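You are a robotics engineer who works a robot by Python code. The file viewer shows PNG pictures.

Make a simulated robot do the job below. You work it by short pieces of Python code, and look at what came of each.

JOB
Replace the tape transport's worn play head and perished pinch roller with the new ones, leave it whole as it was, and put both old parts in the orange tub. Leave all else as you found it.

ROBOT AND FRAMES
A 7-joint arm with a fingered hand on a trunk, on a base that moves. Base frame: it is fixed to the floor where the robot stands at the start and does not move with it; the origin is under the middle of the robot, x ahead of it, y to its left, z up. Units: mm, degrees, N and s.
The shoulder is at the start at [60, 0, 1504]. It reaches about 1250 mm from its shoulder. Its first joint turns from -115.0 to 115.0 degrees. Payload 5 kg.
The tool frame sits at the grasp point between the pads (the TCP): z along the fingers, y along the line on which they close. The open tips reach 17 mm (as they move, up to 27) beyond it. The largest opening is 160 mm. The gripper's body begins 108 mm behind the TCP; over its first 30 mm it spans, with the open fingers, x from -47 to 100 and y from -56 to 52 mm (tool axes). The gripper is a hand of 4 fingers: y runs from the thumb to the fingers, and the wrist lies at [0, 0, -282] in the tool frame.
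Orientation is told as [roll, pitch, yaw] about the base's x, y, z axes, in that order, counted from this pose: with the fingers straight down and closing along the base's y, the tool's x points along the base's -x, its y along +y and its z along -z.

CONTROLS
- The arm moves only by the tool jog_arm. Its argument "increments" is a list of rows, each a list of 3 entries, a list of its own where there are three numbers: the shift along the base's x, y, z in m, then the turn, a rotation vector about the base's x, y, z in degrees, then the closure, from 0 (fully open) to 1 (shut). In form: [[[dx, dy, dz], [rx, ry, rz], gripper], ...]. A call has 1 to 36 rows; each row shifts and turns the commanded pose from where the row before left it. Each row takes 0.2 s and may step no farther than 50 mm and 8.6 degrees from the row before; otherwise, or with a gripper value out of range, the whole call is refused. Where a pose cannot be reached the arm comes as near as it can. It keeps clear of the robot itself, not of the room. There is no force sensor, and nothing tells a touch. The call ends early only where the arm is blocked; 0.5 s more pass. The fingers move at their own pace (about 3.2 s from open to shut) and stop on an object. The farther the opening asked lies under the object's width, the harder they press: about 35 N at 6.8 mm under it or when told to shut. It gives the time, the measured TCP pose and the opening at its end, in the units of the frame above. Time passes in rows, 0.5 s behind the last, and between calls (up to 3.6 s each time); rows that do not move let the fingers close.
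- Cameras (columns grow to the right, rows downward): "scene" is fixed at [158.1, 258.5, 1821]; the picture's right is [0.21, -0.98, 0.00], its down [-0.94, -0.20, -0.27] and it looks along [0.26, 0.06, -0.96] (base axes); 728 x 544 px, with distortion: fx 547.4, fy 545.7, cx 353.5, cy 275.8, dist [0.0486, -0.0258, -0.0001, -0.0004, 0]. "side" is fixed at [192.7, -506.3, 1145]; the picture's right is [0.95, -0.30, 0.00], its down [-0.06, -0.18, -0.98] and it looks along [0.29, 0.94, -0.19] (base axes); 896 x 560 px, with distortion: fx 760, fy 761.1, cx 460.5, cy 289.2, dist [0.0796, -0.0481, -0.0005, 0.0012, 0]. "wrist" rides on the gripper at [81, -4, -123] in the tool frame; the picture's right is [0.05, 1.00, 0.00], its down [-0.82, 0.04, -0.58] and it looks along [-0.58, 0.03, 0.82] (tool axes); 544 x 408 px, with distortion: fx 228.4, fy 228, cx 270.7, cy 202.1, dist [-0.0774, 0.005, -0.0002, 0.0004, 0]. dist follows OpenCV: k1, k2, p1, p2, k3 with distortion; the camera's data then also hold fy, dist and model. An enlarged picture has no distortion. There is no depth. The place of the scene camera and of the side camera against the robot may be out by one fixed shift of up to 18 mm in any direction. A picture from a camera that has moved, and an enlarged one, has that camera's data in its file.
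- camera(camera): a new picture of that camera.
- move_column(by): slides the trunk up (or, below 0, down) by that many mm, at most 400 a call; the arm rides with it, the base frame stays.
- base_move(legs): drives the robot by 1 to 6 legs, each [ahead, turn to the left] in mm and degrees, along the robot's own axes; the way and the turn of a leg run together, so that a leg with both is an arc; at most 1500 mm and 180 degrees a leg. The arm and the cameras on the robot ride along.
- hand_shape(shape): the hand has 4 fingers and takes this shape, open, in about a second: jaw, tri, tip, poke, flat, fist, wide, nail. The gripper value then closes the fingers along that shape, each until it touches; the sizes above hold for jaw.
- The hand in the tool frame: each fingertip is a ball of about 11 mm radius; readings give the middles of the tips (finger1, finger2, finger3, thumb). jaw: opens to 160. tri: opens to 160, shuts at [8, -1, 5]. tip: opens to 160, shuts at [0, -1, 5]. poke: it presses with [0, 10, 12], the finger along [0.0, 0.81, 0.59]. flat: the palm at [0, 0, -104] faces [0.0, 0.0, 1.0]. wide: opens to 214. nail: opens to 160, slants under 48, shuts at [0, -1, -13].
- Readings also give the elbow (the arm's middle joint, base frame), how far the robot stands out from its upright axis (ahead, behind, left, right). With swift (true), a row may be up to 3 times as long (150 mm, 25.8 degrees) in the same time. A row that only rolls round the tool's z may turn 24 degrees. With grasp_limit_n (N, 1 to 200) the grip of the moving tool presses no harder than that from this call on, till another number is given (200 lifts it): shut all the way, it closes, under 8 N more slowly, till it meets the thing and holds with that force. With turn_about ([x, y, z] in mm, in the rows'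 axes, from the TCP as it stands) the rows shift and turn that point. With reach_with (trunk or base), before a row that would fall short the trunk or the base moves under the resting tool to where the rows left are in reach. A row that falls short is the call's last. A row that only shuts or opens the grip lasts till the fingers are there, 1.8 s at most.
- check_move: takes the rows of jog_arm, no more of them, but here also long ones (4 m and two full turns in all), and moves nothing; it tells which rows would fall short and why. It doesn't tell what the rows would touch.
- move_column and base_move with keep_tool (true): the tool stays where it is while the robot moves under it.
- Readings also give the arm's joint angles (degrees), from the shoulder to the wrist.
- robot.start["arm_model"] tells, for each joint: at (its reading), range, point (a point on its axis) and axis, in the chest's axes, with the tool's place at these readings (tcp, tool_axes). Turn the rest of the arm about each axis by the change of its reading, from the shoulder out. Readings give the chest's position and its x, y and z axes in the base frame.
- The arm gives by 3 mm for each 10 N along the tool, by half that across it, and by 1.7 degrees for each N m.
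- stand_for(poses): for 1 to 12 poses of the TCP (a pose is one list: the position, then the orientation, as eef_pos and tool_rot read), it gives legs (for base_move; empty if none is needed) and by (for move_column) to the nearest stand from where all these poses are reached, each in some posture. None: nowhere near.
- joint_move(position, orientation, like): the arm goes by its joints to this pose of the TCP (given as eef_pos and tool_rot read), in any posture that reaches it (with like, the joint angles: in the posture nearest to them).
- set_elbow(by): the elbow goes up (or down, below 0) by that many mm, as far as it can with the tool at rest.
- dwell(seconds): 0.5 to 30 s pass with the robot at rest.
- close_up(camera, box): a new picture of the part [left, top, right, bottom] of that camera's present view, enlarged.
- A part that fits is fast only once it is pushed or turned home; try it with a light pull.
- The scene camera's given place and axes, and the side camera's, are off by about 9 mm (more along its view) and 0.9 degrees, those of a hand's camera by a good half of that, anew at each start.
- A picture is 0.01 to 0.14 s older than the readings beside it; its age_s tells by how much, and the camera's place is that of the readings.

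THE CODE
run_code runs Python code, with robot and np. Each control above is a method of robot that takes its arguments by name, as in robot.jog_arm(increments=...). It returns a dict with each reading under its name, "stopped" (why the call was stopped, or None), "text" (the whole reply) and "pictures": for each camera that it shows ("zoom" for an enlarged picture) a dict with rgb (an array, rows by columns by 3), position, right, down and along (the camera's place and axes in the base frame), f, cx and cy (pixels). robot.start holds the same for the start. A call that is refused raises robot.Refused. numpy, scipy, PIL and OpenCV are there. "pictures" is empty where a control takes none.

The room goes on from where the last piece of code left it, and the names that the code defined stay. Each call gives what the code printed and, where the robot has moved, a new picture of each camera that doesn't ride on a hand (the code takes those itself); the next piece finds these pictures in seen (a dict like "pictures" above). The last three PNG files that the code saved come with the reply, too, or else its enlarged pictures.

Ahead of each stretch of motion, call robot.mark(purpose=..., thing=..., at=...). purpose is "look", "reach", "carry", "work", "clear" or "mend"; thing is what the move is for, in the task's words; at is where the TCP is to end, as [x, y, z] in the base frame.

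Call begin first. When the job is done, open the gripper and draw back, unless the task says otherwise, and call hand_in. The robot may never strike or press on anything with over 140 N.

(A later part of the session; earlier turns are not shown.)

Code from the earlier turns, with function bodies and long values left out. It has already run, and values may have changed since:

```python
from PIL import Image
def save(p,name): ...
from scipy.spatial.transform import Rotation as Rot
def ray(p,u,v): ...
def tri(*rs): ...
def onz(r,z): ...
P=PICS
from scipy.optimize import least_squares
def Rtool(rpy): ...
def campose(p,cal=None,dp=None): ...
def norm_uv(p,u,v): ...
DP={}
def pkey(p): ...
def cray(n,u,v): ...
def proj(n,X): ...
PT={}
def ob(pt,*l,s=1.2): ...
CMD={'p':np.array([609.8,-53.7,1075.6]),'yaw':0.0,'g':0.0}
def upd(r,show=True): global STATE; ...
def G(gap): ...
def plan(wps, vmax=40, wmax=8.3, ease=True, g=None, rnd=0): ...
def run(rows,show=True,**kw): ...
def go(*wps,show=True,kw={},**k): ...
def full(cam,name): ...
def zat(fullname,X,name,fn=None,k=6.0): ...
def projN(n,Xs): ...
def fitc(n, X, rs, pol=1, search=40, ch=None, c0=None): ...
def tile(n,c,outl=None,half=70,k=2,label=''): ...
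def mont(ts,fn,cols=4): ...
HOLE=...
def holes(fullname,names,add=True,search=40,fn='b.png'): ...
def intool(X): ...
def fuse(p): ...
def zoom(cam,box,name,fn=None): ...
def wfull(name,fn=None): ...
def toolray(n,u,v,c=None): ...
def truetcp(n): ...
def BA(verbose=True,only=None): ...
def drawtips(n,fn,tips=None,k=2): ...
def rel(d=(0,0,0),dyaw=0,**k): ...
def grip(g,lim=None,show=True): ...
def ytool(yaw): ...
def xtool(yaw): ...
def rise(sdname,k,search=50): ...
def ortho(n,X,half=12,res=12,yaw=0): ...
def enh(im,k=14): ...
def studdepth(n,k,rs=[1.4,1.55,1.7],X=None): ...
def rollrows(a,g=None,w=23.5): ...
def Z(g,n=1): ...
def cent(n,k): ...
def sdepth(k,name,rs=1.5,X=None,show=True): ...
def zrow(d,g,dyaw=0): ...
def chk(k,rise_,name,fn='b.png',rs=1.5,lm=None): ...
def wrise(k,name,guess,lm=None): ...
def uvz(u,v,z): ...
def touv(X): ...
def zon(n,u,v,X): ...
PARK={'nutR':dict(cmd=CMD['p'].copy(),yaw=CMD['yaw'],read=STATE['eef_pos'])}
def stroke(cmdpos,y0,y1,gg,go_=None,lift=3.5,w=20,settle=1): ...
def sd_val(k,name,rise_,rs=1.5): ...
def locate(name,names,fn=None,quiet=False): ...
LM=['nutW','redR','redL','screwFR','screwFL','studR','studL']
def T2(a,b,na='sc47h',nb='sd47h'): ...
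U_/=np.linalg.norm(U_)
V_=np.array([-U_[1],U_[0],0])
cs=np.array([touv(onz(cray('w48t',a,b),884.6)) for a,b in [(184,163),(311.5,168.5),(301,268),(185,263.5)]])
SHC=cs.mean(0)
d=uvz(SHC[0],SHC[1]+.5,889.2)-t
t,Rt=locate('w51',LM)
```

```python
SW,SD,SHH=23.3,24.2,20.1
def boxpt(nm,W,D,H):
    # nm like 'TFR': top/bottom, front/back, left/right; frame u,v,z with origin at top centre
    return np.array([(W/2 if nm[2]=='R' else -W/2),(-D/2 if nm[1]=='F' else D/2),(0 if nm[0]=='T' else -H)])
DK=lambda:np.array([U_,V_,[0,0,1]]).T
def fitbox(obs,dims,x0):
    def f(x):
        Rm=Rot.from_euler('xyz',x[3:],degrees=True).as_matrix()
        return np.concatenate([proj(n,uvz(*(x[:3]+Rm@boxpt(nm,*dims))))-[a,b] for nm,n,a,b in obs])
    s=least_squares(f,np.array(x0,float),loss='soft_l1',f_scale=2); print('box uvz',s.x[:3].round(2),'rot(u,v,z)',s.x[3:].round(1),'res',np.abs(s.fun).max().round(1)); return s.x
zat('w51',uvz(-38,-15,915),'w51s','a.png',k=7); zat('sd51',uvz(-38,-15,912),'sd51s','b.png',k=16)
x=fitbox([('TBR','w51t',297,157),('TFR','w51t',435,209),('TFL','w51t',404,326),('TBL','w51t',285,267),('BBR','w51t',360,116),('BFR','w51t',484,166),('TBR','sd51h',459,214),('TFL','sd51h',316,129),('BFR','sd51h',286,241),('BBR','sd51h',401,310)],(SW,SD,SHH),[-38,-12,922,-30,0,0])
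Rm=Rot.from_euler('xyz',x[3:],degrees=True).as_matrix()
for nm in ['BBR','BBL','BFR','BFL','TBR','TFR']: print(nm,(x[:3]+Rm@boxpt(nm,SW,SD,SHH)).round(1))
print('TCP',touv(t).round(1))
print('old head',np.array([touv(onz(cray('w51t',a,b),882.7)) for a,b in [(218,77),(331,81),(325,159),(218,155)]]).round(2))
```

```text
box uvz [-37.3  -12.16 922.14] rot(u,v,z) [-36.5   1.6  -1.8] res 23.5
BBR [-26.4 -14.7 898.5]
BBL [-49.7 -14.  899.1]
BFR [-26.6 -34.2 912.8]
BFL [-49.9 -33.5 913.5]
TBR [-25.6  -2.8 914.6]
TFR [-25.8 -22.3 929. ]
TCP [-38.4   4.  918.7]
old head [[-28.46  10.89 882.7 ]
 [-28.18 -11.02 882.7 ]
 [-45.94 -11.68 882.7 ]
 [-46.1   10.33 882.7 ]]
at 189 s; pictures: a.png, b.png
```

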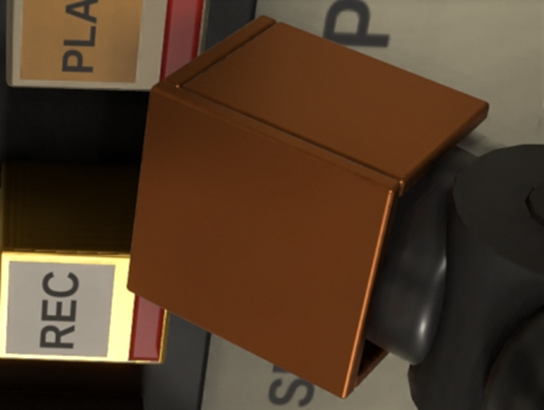

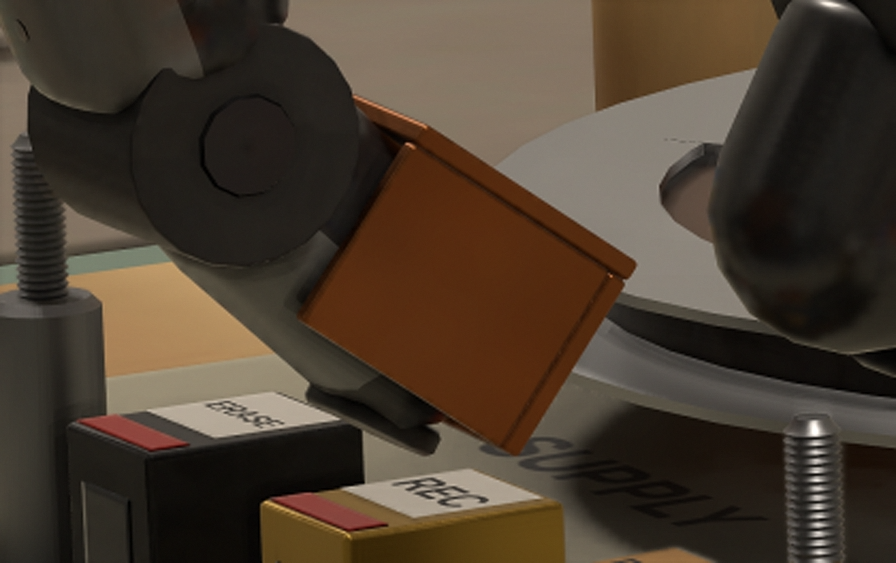

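```python
cor={'TBR':((151,88),(637,265)),'TFR':((402,190),(428,126)),'BFR':((489,106),(299,315)),'BBR':((266,16),(515,454)),'TFL':((345,398),(355,97))}
for k,(a,b) in cor.items(): print(k,*T2(a,b,'w51s','sd51s'))
obs=[(k,'w51s',*a) for k,(a,b) in cor.items()]+[(k,'sd51s',*b) for k,(a,b) in cor.items()]+[('TBL','w51s',128,290)]
x=fitbox(obs,(SW,SD,SHH),x)
Rm=Rot.from_euler('xyz',x[3:],degrees=True).as_matrix()
for nm,n,a,b in obs: print(nm,n,(proj(n,uvz(*(x[:3]+Rm@boxpt(nm,SW,SD,SHH))))-[a,b]).round(1))
for nm,(a,b),u in [('nail tip',(437,452),-38.4+6),('nail tip2',(440,440),-38.4+6),('hub',(247,146),-38.4+13)]:
    o_,d=cray('sd51s',a,b); tt=(u-touv(o_)[0])/(d@U_); print(nm,touv(o_+tt*d).round(1))
```

```text
TBR [-26.3  -2.7 913.9] 0.08
TFR [-25.7 -22.6 929. ] 0.4
BFR [-27.2 -34.1 913.4] 0.12
BBR [-26.8 -14.8 898.6] 0.12
TFL [-47.6 -20.2 928.8] 2.0
box uvz [-37.75 -12.15 921.77] rot(u,v,z) [-37.2   1.4  -1.5] res 42.3
TBR w51s [ 0.7 -1.8]
TFR w51s [-11.2  -0. ]
BFR w51s [ 1.7 -4.9]
BBR w51s [-0.2 -3.2]
TFL w51s [-3.2  3.1]
TBR sd51s [-0.5 -2.4]
TFR sd51s [-1.1 -1.7]
BFR sd51s [1.5 7.8]
BBR sd51s [-2.3  4.9]
TFL sd51s [-42.3 -21.2]
TBL w51s [-2.   0.9]
nail tip [-32.4 -19.3 898.4]
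nail tip2 [-32.4 -19.  899.4]
hub [-25.4 -39.2 929.1]
at 189 s; pictures: none, as the robot has not moved
```

```python
robot.mark(purpose='mend',thing='copper shield (wedged on the fingertip)',at=uvz(-78,108,930).round().tolist())
tgt=uvz(-78.3,108,936)-(t-CMD['p'])
rows=zrow([0,0,6],CMD['g'])+zrow([0,0,8],0.8)
d=tgt-CMD['p']-[0,0,14]; n=13; w=np.minimum(1,np.minimum((np.arange(n)+1)/2.5,(n-np.arange(n))/3.)); w/=w.sum()
for k in w: rows.append([(d*k/1000).tolist(),(U_*4*k).tolist(),0.0])
print(robot.check_move(increments=rows)['text'])
run(rows,grasp_limit_n=200); TILT=4
t,Rt=locate('w52',LM); Image.fromarray(P['w52']['rgb']).resize((1088,816),Image.LANCZOS).save('c.png')
S0=t+Rt@[0,88,8]; zat('w52',S0,'w52s','a.png',k=5); full('side','sd52'); zat('sd52',S0-[0,0,15],'sd52s','b.png',k=8)
```

```text
every row is in reach
fingertips at the last pose, as now bent (base frame): [[287.0, 546.0, 941.0], [371.0, 609.0, 927.0], [267.0, 603.0, 940.0], [412.0, 624.0, 933.0]]
t 192.7 pos [392.4, 619.2, 936.7] rot [-3.4, 0.0, 110.4] gap 159.8 stop None | cmd [390.8 618.7 938. ] 110.0 0.0
   tips [[29.9, 121.5, -12.3], [-0.4, 89.2, 6.9], [-30.4, 121.7, -11.3], [-0.4, -93.2, 3.9]] J [-56.5, 70.5, 8.0, 89.1, -29.5, 20.1, -113.5] elb [320.6, 411.7, 1632.6]
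w52 true [392.72 618.29 935.88] uv [-78.65 107.76] rpy [ -3.53  -0.06 110.41] sd [0.67 0.57 0.61] true-cmd [ 1.88 -0.39 -2.14] used ['screwFL'] res [ 0.1 -0.3]
at 193 s; pictures: scene, side, c.png, a.png, b.png
```

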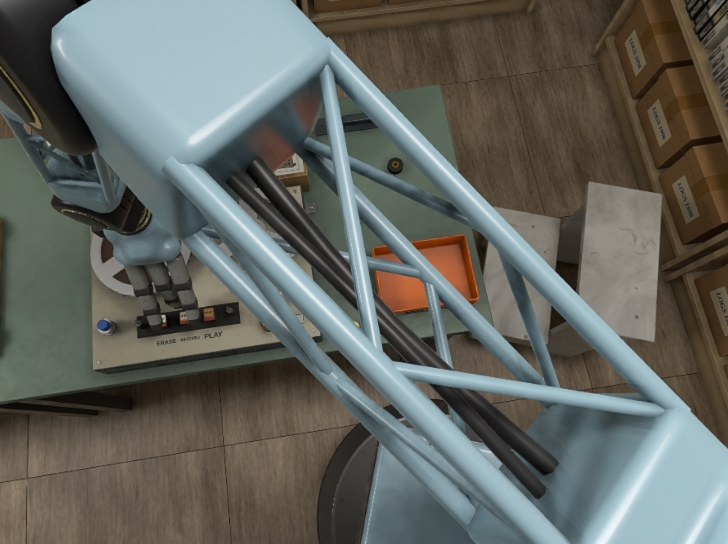

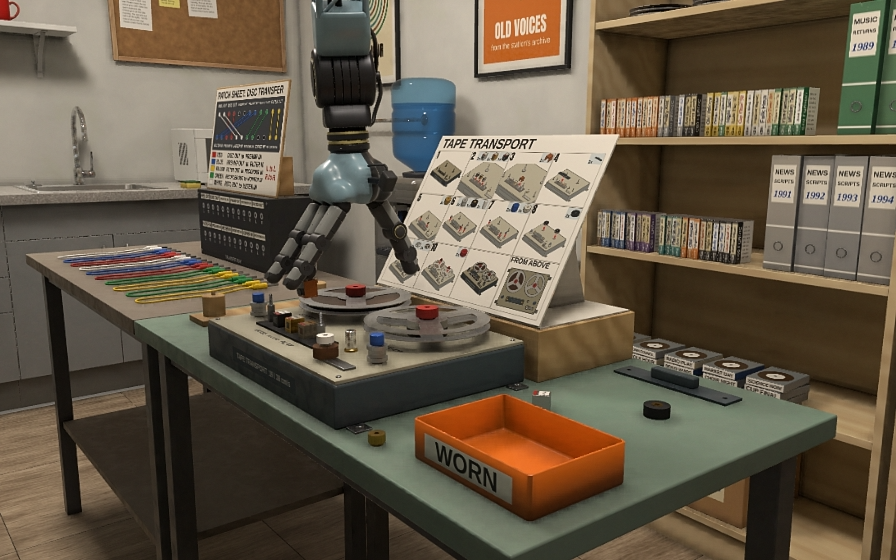

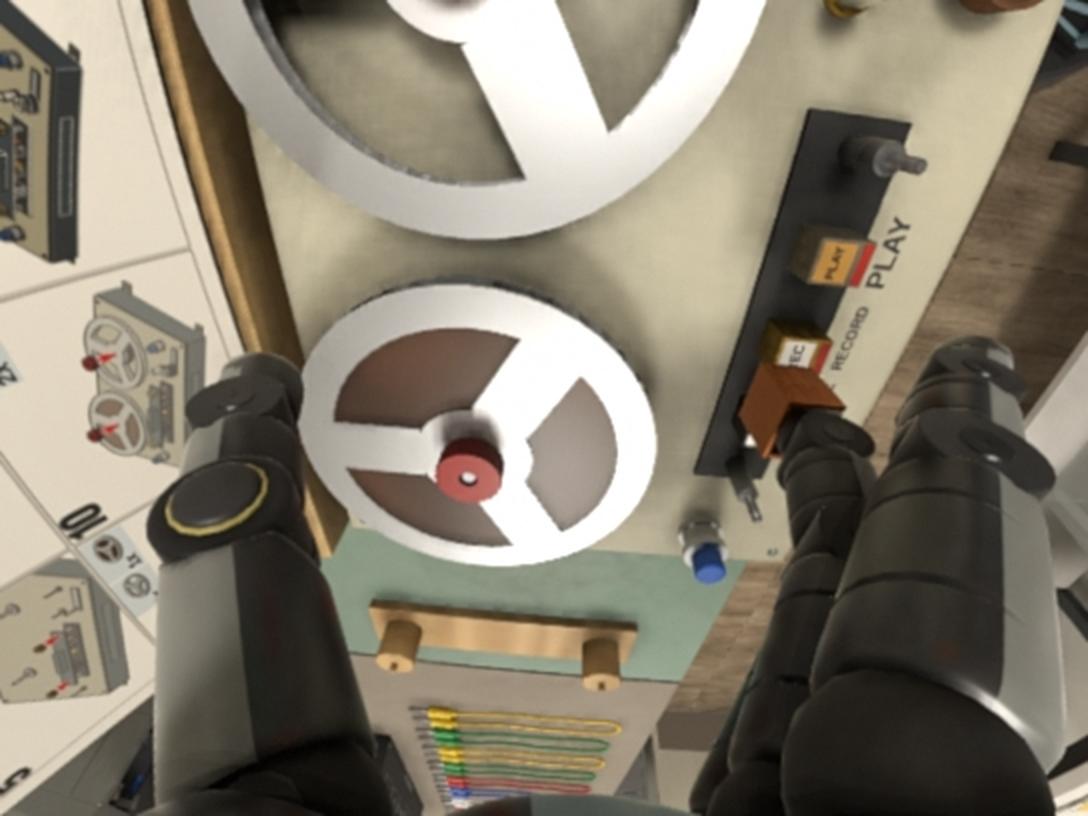

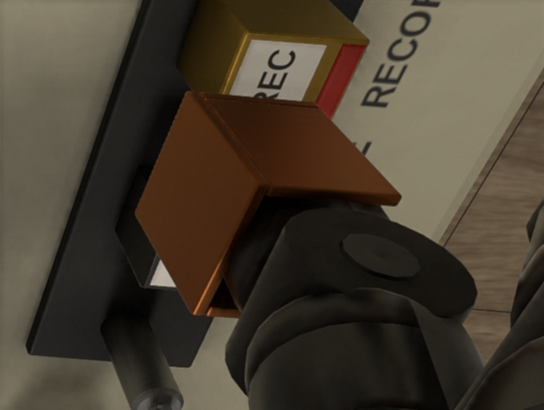

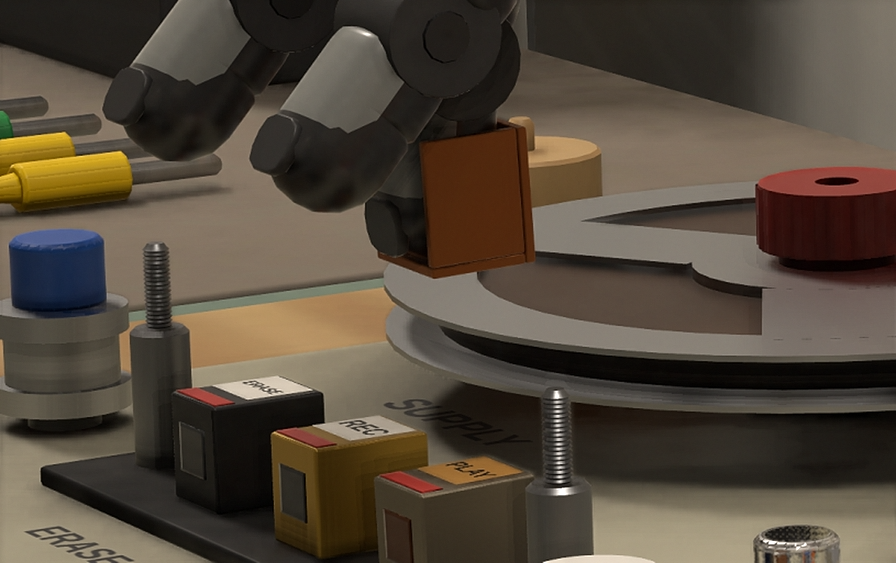

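```python
def fit_rec(name,zn,pix,z=882.7):
    return np.array([touv(onz(cray(zn,a,b),z)) for a,b in pix]).round(2)
t,Rt=locate('w52',LM,'c.png')
zat('sd52',uvz(-78,15,912),'sd52k','b.png',k=18)
obs=[('TBR','w52s',190,92),('TFR','w52s',263,188),('TFL','w52s',194,314),('TBL','w52s',135,216),('BBR','w52s',316,105),('BFR','w52s',401,199),('TBR','sd52s',535,262),('TFR','sd52s',525,128),('BFR','sd52s',421,142),('BBR','sd52s',434,278),('BBL','sd52s',378,256)]
x=fitbox(obs,(SW,SD,SHH),[-78,33,922,-85,0,0]); Rm=Rot.from_euler('xyz',x[3:],degrees=True).as_matrix()
for nm in ['BBR','BBL','BFR','BFL','TBR','TFR']: print(nm,(x[:3]+Rm@boxpt(nm,SW,SD,SHH)).round(1))
print('REC corners',fit_rec('w52','w52s',[(246,34),(369,42)]))
print('REC by side',touv(zon('sd52s',428,431,uvz(-69.5,10.8,0))).round(2),touv(zon('sd52s',316,449,uvz(-69.5,-10.8,0))).round(2))
```

```text
w52 true [392.73 618.29 935.87] uv [-78.66 107.78] rpy [ -3.53  -0.06 110.41] sd [0.67 0.57 0.61] true-cmd [ 1.89 -0.38 -2.15] used ['screwFL'] res [ 0.1 -0.3]
box uvz [-78.2   31.77 924.22] rot(u,v,z) [-87.   -0.   -2.6] res 6.2
BBR [-67.4  11.8 911.1]
BBL [-90.7  12.9 911.1]
BFR [-67.5  10.6 935.3]
BFL [-90.8  11.6 935.2]
TBR [-66.5  31.9 912.1]
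TFR [-66.6  30.6 936.3]
REC corners [[-69.91  10.7  882.7 ]
 [-69.64 -10.49 882.7 ]]
REC by side [-69.35  11.1  883.12] [-69.34 -10.47 882.94]
at 193 s; pictures: c.png, b.png
```

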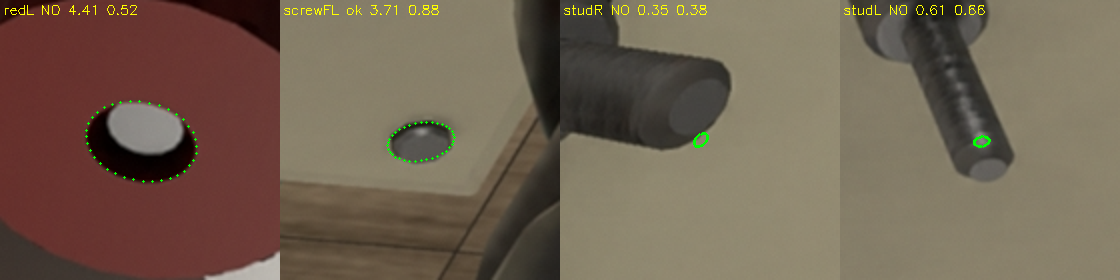

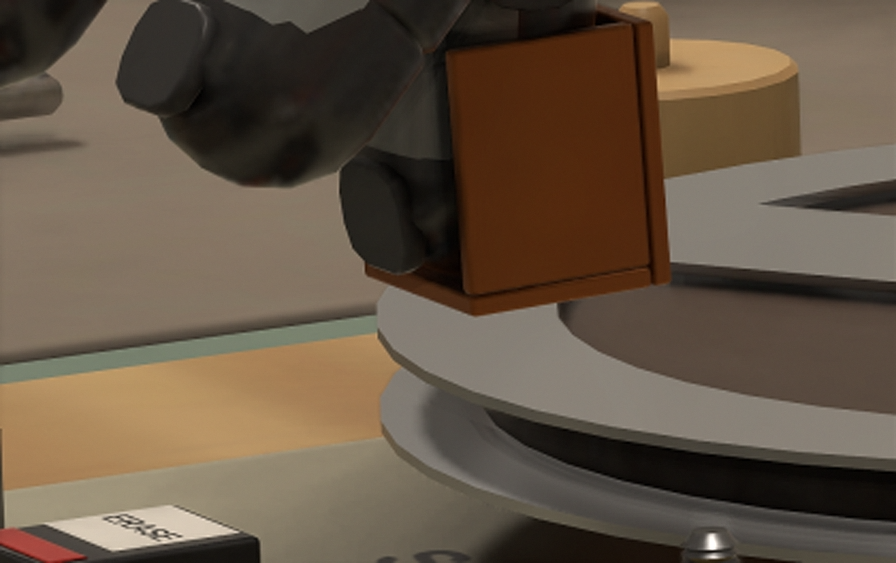

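```python
for u in [-84,-79,-74]:
    o_,d=cray('sd52k',405,274); tt=(u-touv(o_)[0])/(d@U_); print('nail',touv(o_+tt*d).round(1))
d=U_*(0.7-4.1)+V_*(14.8-12.35)+[0,0,880.6-911.1]
rows=plan([(CMD['p']+d*[1,1,.35],112.6),(CMD['p']+d,112.6)],vmax=7)
run(rows)
t,Rt=locate('w53',LM); S0=t+Rt@[0,88,8]; zat('w53',S0,'w53s','a.png',k=5); full('side','sd53'); zat('sd53',uvz(-78,15,886),'sd53k','b.png',k=14)
```

```text
nail [-84.   13.8 911.8]
nail [-79.   11.3 913. ]
nail [-74.    8.9 914.1]
t 194.7 pos [394.8, 620.9, 905.3] rot [-3.7, -0.1, 112.9] gap 159.9 stop None | cmd [391.9 622.7 907.5] 112.6 0.0
   tips [[29.9, 121.5, -12.3], [-0.8, 90.9, 6.0], [-30.4, 121.7, -11.3], [-0.4, -93.2, 3.9]] J [-57.0, 73.7, 7.4, 86.3, -28.8, 19.4, -116.6] elb [320.3, 414.6, 1602.8]
w53 true [394.95 621.42 905.21] uv [-80.81 110.96] rpy [ -3.6    0.02 112.94] sd [0.9 0.9 0.9] true-cmd [ 3.01 -1.3  -2.31] used [] res []
at 195 s; pictures: scene, side, a.png, b.png
```

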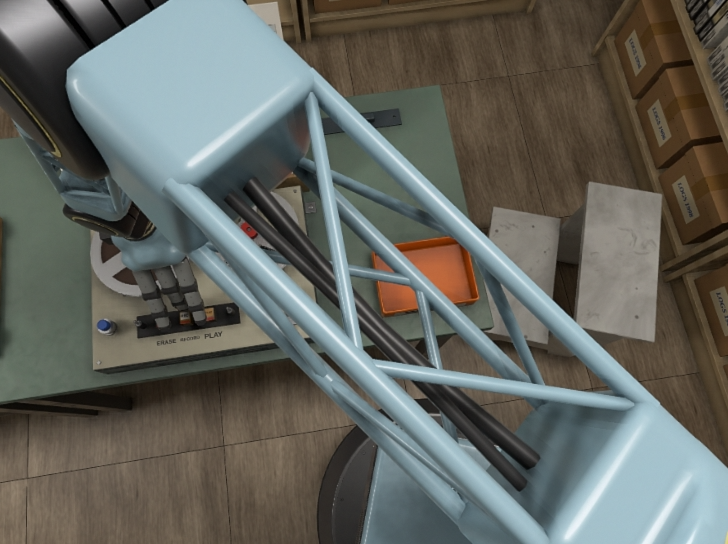

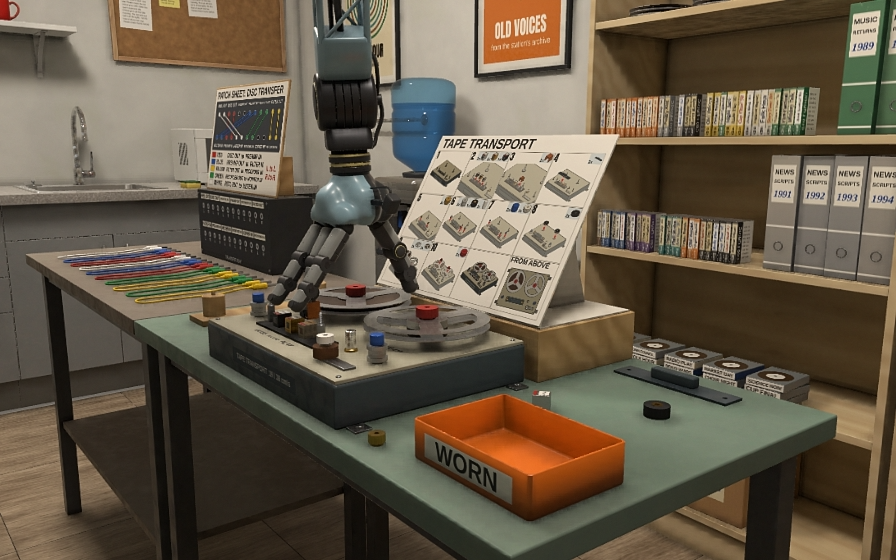

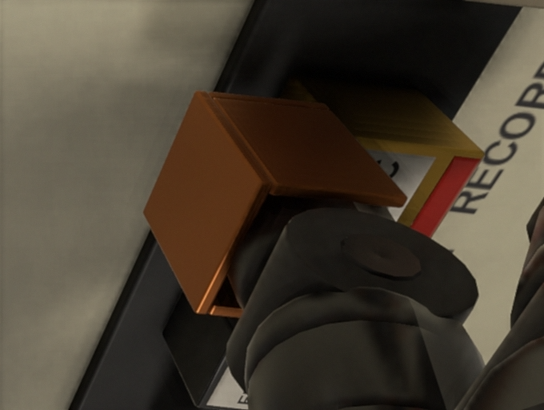

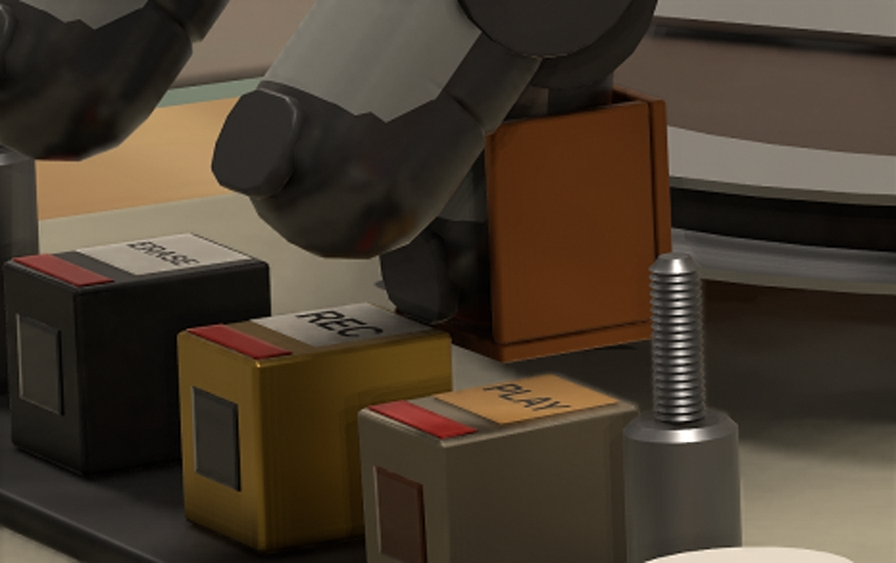

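```python
def locate_pts(name,L,quiet=False):
    p=P[name]
    def f(d):
        o,Rm=campose(p,None,d); r=[d[:3]/.9,d[3:]/.07]
        for n,c,X in L:
            q=Rm.T@(X-o); r.append((q[:2]/q[2]-norm_uv(P[n],*c))*P[n]['f']/1.5)
        return np.concatenate(r)
    s=least_squares(f,np.zeros(6),loss='soft_l1',f_scale=2); DP[pkey(p)]=s.x; t,Rt=truetcp(name)
    print(name,'true',t.round(2),'uv',touv(t)[:2].round(2),'true-cmd',(t-CMD['p']).round(2),'res',s.fun[6:].round(1)); return t,Rt
L=[('w53s',(483,152),uvz(-69.4,-10.7,882.7)),('w53s',(424,92),uvz(-69.6,-10.5,863))]
for k in ['redL','studR']:
    n='w53'+k
    if n in P:
        c,r,o,s=fitc(n,PT[k],HOLE[k],search=28,ch=[1,0,0]); print(k,c,r,s)
        if s>.5 and abs(r-np.mean(HOLE[k]))<.3: L.append((n,c,PT[k]))
t,Rt=locate_pts('w53',L)
obs=[('TBR','w53s',197,92),('TFR','w53s',268,187),('TFL','w53s',197,314),('TBL','w53s',143,213),('BBR','w53s',324,105),('BFR','w53s',406,199),('TFR','sd53k',665,101),('BFR','sd53k',495,121),('BBR','sd53k',503,362),('BBL','sd53k',376,285)]
x=fitbox(obs[:-1],(SW,SD,SHH),[-78,35,894,-87,0,0]); Rm=Rot.from_euler('xyz',x[3:],degrees=True).as_matrix()
for nm in ['BBR','BBL','BFR','BFL']: print(nm,(x[:3]+Rm@boxpt(nm,SW,SD,SHH)).round(1))
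print('REC by side',touv(zon('sd53k',451,334,uvz(-69.5,10.8,0))).round(2),touv(zon('sd53k',258,363,uvz(-69.5,-10.8,0))).round(2))
for u in [-79,-76,-73]:
    o_,d=cray('sd53k',432,324); tt=(u-touv(o_)[0])/(d@U_); print('nail',touv(o_+tt*d).round(1))
```

```text
redL [274.93153053 201.45023223] 4.236644031733498 0.77772883274347
studR [286.03402946 219.7337321 ] 1.5965360109067523 0.4545092052911672
w53 true [394.71 621.81 904.74] uv [-81.26 110.86] true-cmd [ 2.76 -0.91 -2.78] res [ 2.1  1.5 -4.9 -1.   0.2 -0.3]
box uvz [-77.76  34.02 892.22] rot(u,v,z) [-89.6  -1.    2.1] res 11.2
BBR [-65.2  14.5 880.2]
BBL [-88.5  13.6 879.8]
BFR [-65.6  14.2 904.4]
BFL [-88.9  13.4 904. ]
REC by side [-69.41  10.97 882.61] [-69.28 -10.33 882.68]
nail [-79.   13.7 881.5]
nail [-76.   12.2 882.3]
nail [-73.   10.7 883. ]
at 195 s; pictures: none, as the robot has not moved
```

```python
rows=zrow(U_*-1.1+[0,0,.3],0.0)+Z(0.0)
for k in [1,1.5,1.5,2,2,2,2,1]: rows+=zrow(-V_*k,0.0)
run(rows)
wfull('w54'); t,Rt=truetcp('w54'); zat('w54',uvz(-78,15,892),'w54s','a.png',k=5); full('side','sd54'); zat('sd54',uvz(-78,10,886),'sd54k','b.png',k=12)
```

```text
t 197.1 pos [380.8, 617.5, 905.9] rot [-3.6, 0.0, 112.8] gap 159.4 stop None | cmd [379.4 619.2 907.8] 112.6 0.0
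   tips [[29.9, 121.5, -12.3], [-0.8, 90.9, 6.0], [-30.4, 121.7, -11.3], [-0.4, -93.2, 3.9]] J [-58.1, 73.2, 6.9, 87.8, -28.8, 18.4, -115.4] elb [311.4, 420.4, 1607.5]
at 199 s; pictures: scene, side, a.png, b.png
```

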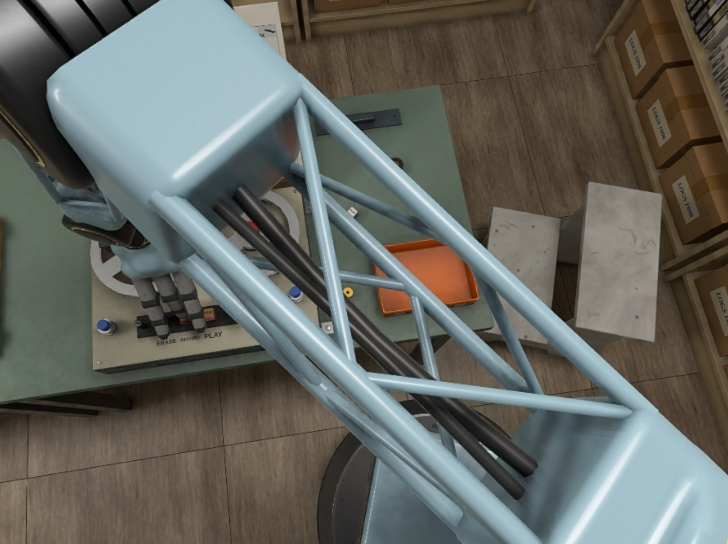

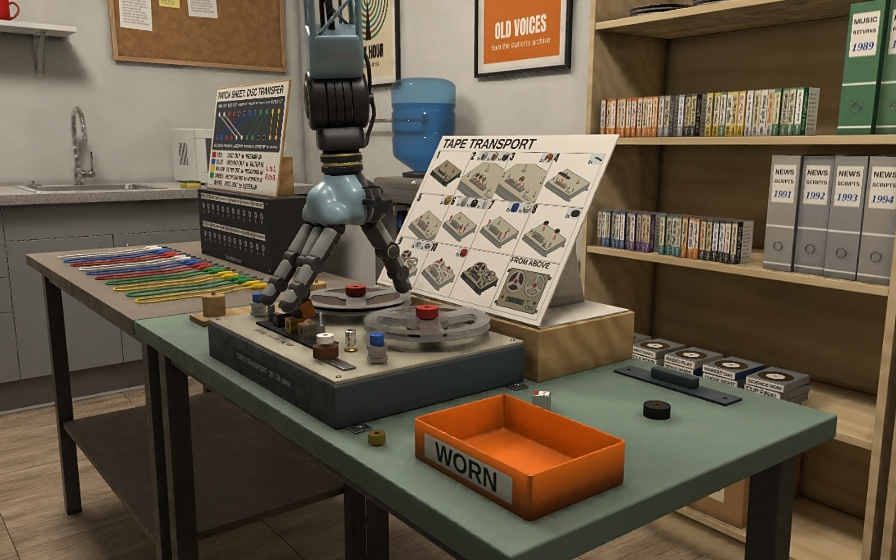

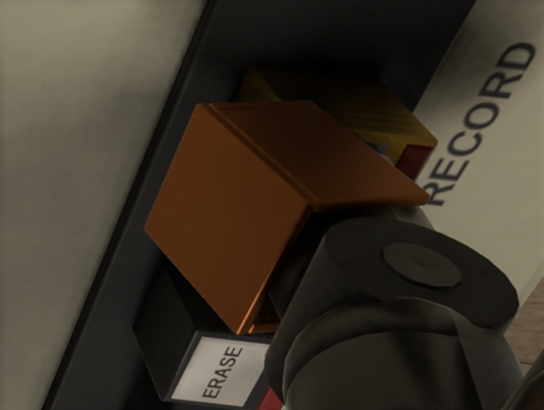

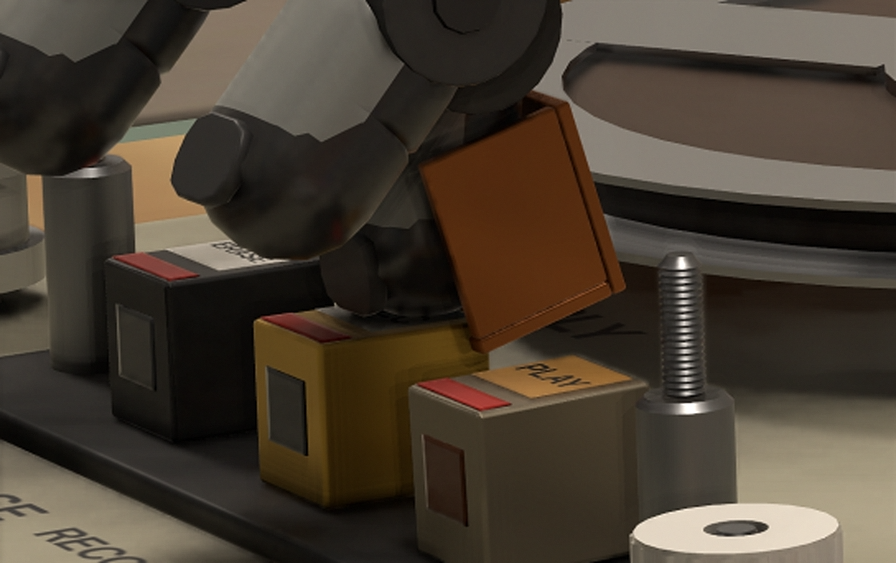

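```python
rows=[]
for k in [1,2,2,2,2,2,2,1]: rows+=zrow(-V_*k,0.0)
run(rows)
wfull('w55'); t,Rt=truetcp('w55'); zat('w55',uvz(-78,5,888),'w55s','a.png',k=5); full('side','sd55'); zat('sd55',uvz(-78,5,884),'sd55k','b.png',k=12)
```

```text
t 204.9 pos [367.7, 614.1, 905.8] rot [-3.6, 0.0, 113.0] gap 159.3 stop None | cmd [366.3 614.3 907.8] 112.6 0.0
   tips [[30.5, 123.1, -13.1], [0.1, 92.0, 5.5], [-30.4, 121.7, -11.3], [-0.4, -93.2, 3.9]] J [-59.4, 72.6, 6.2, 89.6, -28.8, 17.0, -114.0] elb [300.6, 427.8, 1610.8]
at 207 s; pictures: scene, side, a.png, b.png
```

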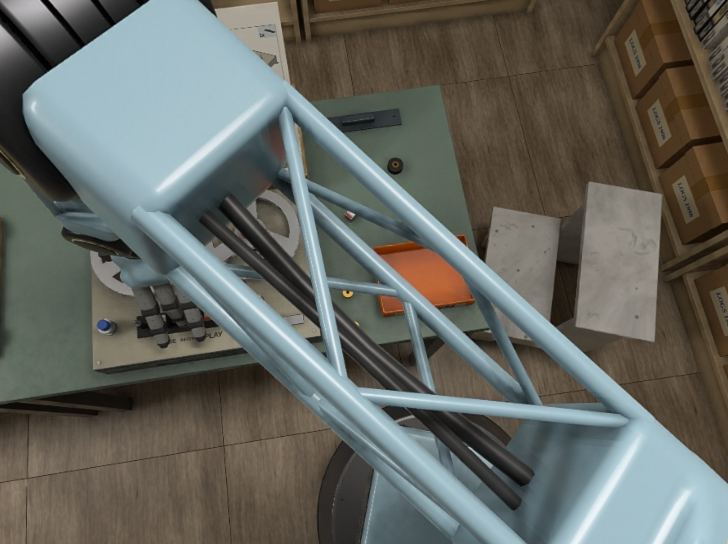

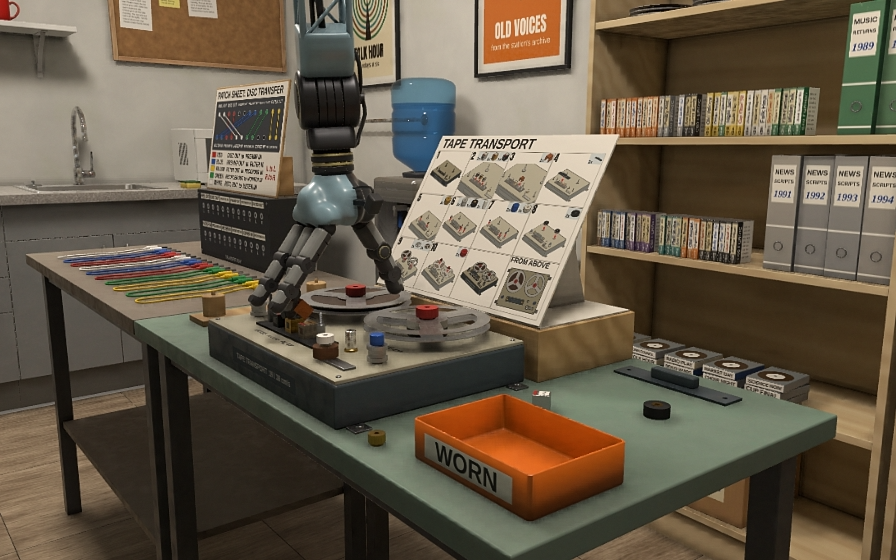

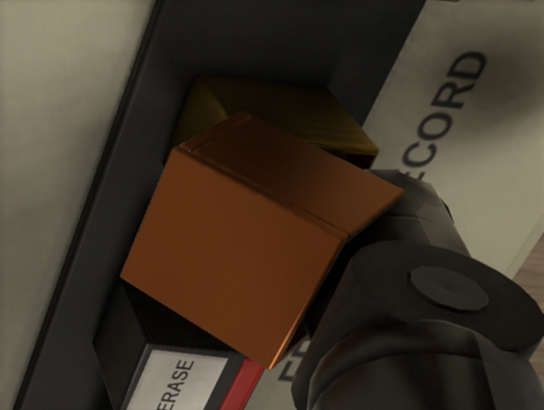

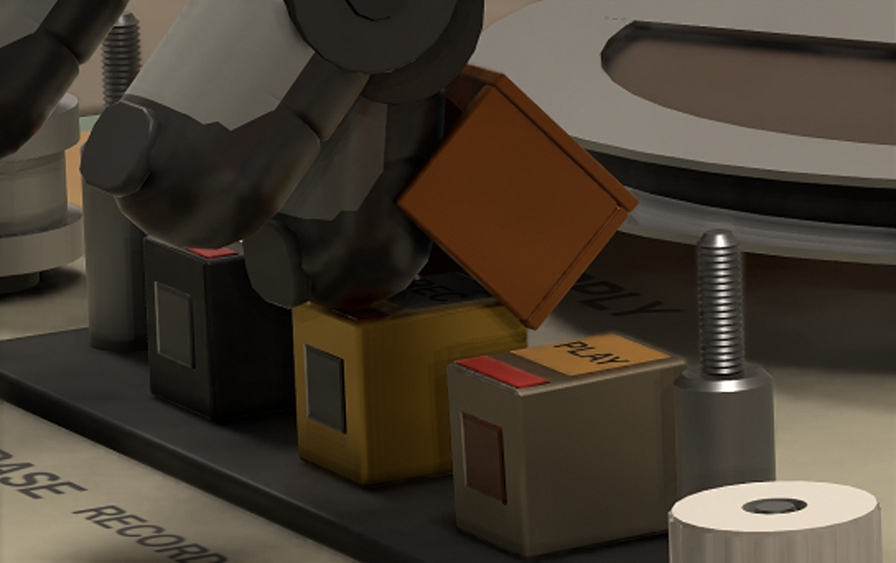

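```python
wfull('w56'); zat('w56',uvz(-78,5,888),'w56s','a.png',k=5); full('side','sd56'); zat('sd56',uvz(-78,5,884),'sd56k','b.png',k=12)
full('scene','sc56'); zat('sc56',uvz(-78,5,888),'sc56k','c.png',k=12)
print(np.abs(P['sd56k']['rgb'].astype(float)-P['sd55k']['rgb']).mean())
obs=[('TBR','w55s',176,146),('TFR','w55s',346,233),('TFL','w55s',271,369),('TBL','w55s',121,274),('BBR','w55s',247,111),('BFR','w55s',404,189),('TBR','sd55k',639,203),('TFR','sd55k',503,73),('BFR','sd55k',398,202),('BBR','sd55k',535,330)]
t,Rt=locate_pts('w55',[('w55s',(379,153),uvz(-69.4,-10.7,882.7)),('w55s',(326,87),uvz(-69.6,-10.5,863)),('w55s',(195,75),uvz(-69.6,10.6,863))])
x=fitbox(obs,(SW,SD,SHH),[-78,15,902,-48,0,0]); Rm=Rot.from_euler('xyz',x[3:],degrees=True).as_matrix()
for nm in ['BBR','BBL','BFR','BFL','TFR']: print(nm,(x[:3]+Rm@boxpt(nm,SW,SD,SHH)).round(1))
print('ball',touv(t+Rt@[0,92,5.5]).round(1))
```

```text
8.274453131607883
w55 true [367.97 614.09 905.52] uv [-83.38  83.11] true-cmd [ 1.7  -0.22 -2.3 ] res [-0.1 -1.1 -0.9  1.8  1.  -0.3]
box uvz [-78.04  15.83 902.44] rot(u,v,z) [-46.3   0.2  -0.3] res 6.7
BBR [-66.5   9.6 879.8]
BBL [-89.8   9.7 879.8]
BFR [-66.5  -7.1 897.3]
BFL [-89.8  -7.  897.3]
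TFR [-66.4   7.4 911.2]
ball [-79.5  -8.3 894.3]
at 211 s; pictures: a.png, b.png, c.png
```

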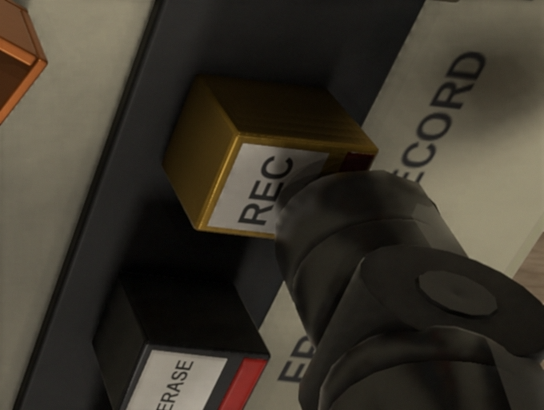

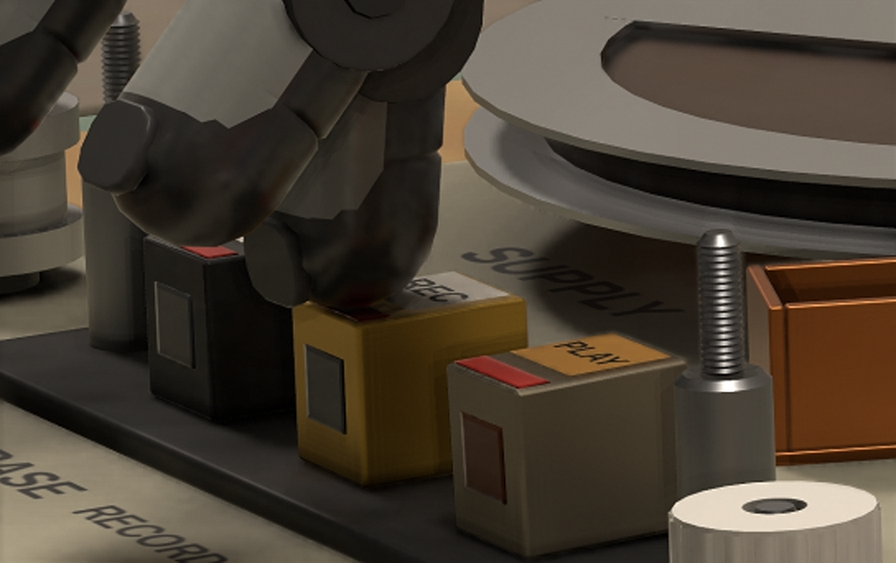

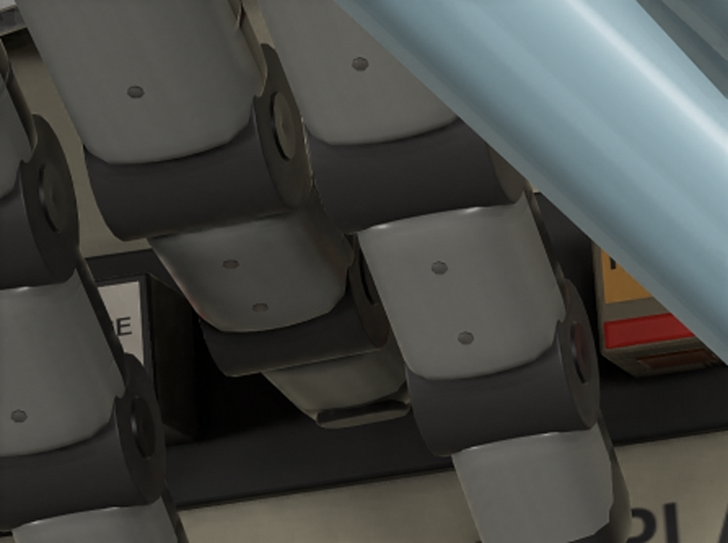

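```python
Image.fromarray(P['w56']['rgb']).resize((1088,816),Image.LANCZOS).save('c.png')
zat('w56',uvz(-70,55,870),'w56s2','a.png',k=4.5); zat('sd56',uvz(-70,50,872),'sd56k2','b.png',k=10)
```

```text
at 211 s; pictures: c.png, a.png, b.png
```

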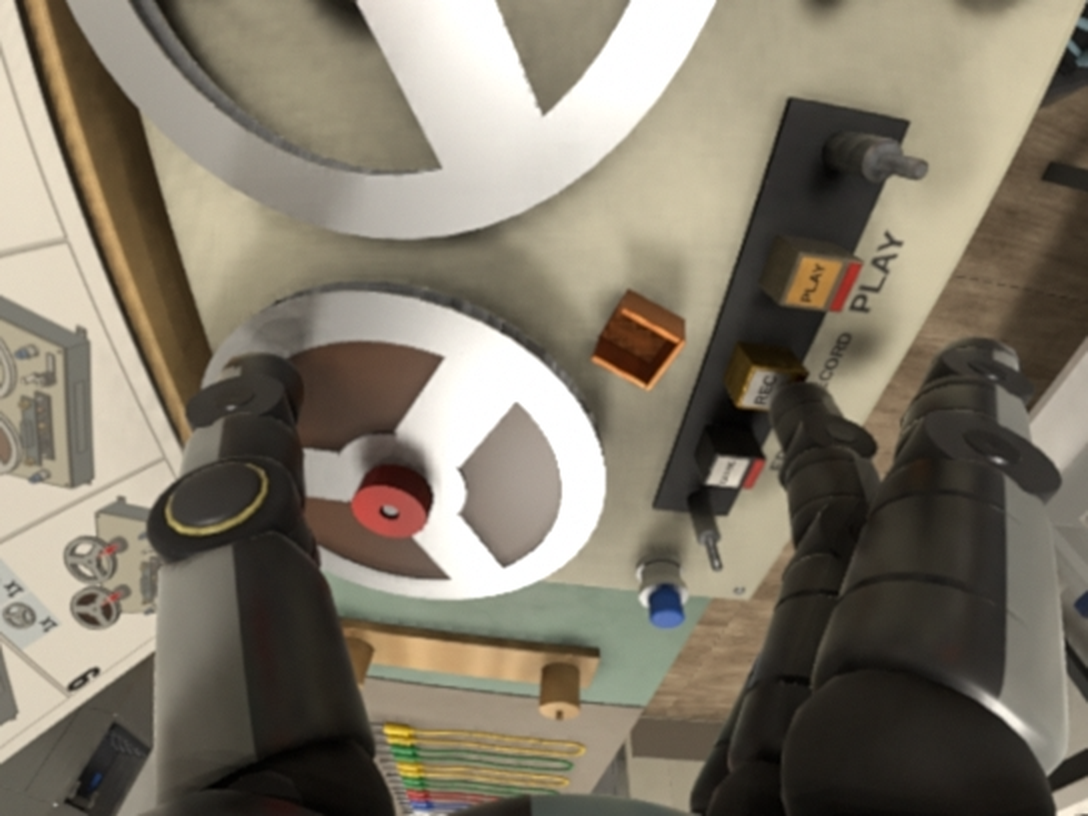

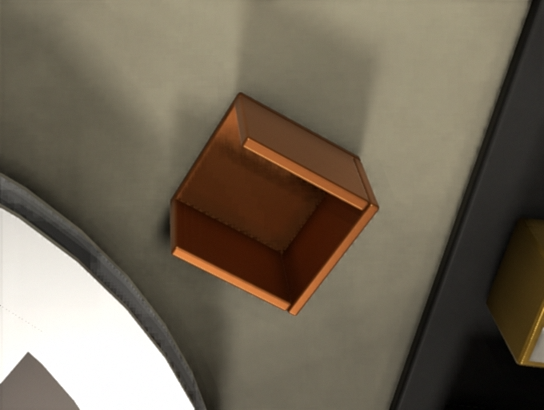

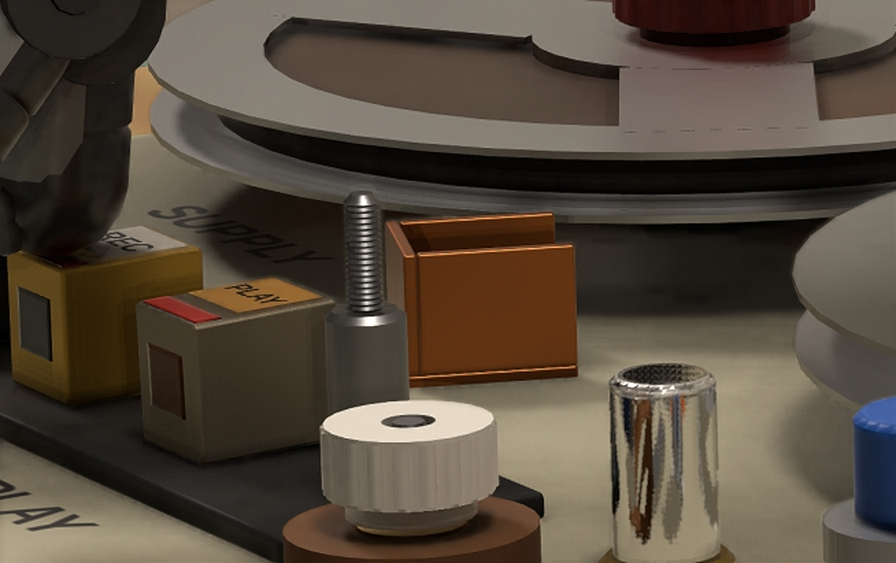

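```python
t,Rt=truetcp('w56')
# upside down: the box's top is on the deck; its right wall is now on the left
obs=[('BFL','w56s2',245,143),('BBL','w56s2',379,208),('BBR','w56s2',296,316),('BFR','w56s2',172,252),('TFL','w56s2',240,93),('TBL','w56s2',358,157),('BFL','sd56k2',574,244),('TFL','sd56k2',578,377),('BBL','sd56k2',405,256),('BFR','sd56k2',553,213),('BBR','sd56k2',386,222)]
for mode in [0,1]:
    ob_=[((nm[:2]+{'L':'R','R':'L'}[nm[2]]) if mode else nm,n,a,b) for nm,n,a,b in obs]
    x=fitbox(ob_,(SW,SD,SHH),[-68,52,859,180,0,-15])
    if mode: xs=x
Rm=Rot.from_euler('xyz',xs[3:],degrees=True).as_matrix()
for nm in ['BBR','BBL','BFR','BFL']: print(nm,(xs[:3]+Rm@boxpt(nm,SW,SD,SHH)).round(1))
# reel rims and heights
for nm,pp in [('reelR',[(90,0),(200,150),(400,238),(600,170),(710,0)]),('reelL',[(385,290),(560,385),(604,480),(560,570),(450,598)])]:
    print(nm,[touv(onz(cray('w56',a/2-.25,b/2-.25),888))[:2].round(0).tolist() for a,b in pp])
print(touv(zon('sd56k2',718,131,PT['redL']-[0,22,0])),touv(zon('sd56k2',712,44,PT['redL']-[0,10,0])))
```

```text
box uvz [-59.77  50.86 871.36] rot(u,v,z) [ 162.  -100.7   -6.6] res 122.8
box uvz [-69.62  55.09 858.52] rot(u,v,z) [179.8  -1.  -21.4] res 5.3
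BBR [-63.5  39.8 878.9]
BBL [-85.2  48.3 878.5]
BFR [-54.6  62.3 878.8]
BFL [-76.3  70.8 878.4]
reelR [[20.0, 214.0], [-17.0, 190.0], [-38.0, 131.0], [-13.0, 75.0], [27.0, 56.0]]
reelL [[-55.0, 137.0], [-83.0, 77.0], [-126.0, 54.0], [-191.0, 64.0], [-228.0, 120.0]]
[-127.45336171  129.41459311  874.05759961] [-137.97504728  134.84229601  885.6680826 ]
at 211 s; pictures: none, as the robot has not moved
```

```python
SHIELD_X=xs.copy()
HD=uvz(-37.1,0.3,0); OFF=np.array([1.7,-1.0,-2.2])
robot.mark(purpose='reach',thing='worn play head',at=[round(HD[0]),round(HD[1]),884])
rows=zrow([0,0,6],0.0)+zrow([0,0,12],0.0)+zrow([0,0,8],G(34))
d=HD+[0,0,930]-OFF-(CMD['p']+[0,0,26]); n=12; w=np.minimum(1,np.minimum((np.arange(n)+1)/2.5,(n-np.arange(n))/3.)); w/=w.sum()
# undo the tilt and the 2.6 degree turn
Rnow=Rot.from_euler('z',2.6,degrees=True)*Rot.from_rotvec(U_*4,degrees=True); dv=Rnow.inv().as_rotvec(degrees=True)
for k in w: rows.append([(d*k/1000).tolist(),(dv*k).tolist(),G(34)])
for z in [4,8,8,4,2]: rows+=zrow([0,0,-z],G(34))
run(rows); CMD['yaw']=110.0; TILT=0
t,Rt=locate('w57',LM); zoom('wrist',[205,130,345,240],'w57t','a.png'); full('side','sd57'); zat('sd57',uvz(-37,0,885),'sd57h','b.png',k=8)
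```

```text
t 215.4 pos [305.1, 542.6, 904.0] rot [0.1, -0.1, 110.6] gap 35.5 stop None | cmd [304.9 542.8 906.2] 110.0 0.787
   tips [[30.1, 125.3, -15.6], [0.3, 27.1, 6.2], [-30.2, 119.3, -10.6], [0.3, -30.1, 3.7]] J [-60.8, 69.9, 5.2, 101.6, -28.9, 9.8, -109.1] elb [289.5, 425.0, 1634.4]
w57 true [307.09 542.62 903.93] uv [-37.7    1.09] rpy [  0.13  -0.07 110.52] sd [0.07 0.06 0.14] true-cmd [ 2.23 -0.17 -2.27] used ['nutW', 'screwFL', 'studR', 'studL'] res [-0.1 -0.4  0.2  0.5 -0.   0.6 -0.1 -0.9]
at 215 s; pictures: scene, side, a.png, b.png
```

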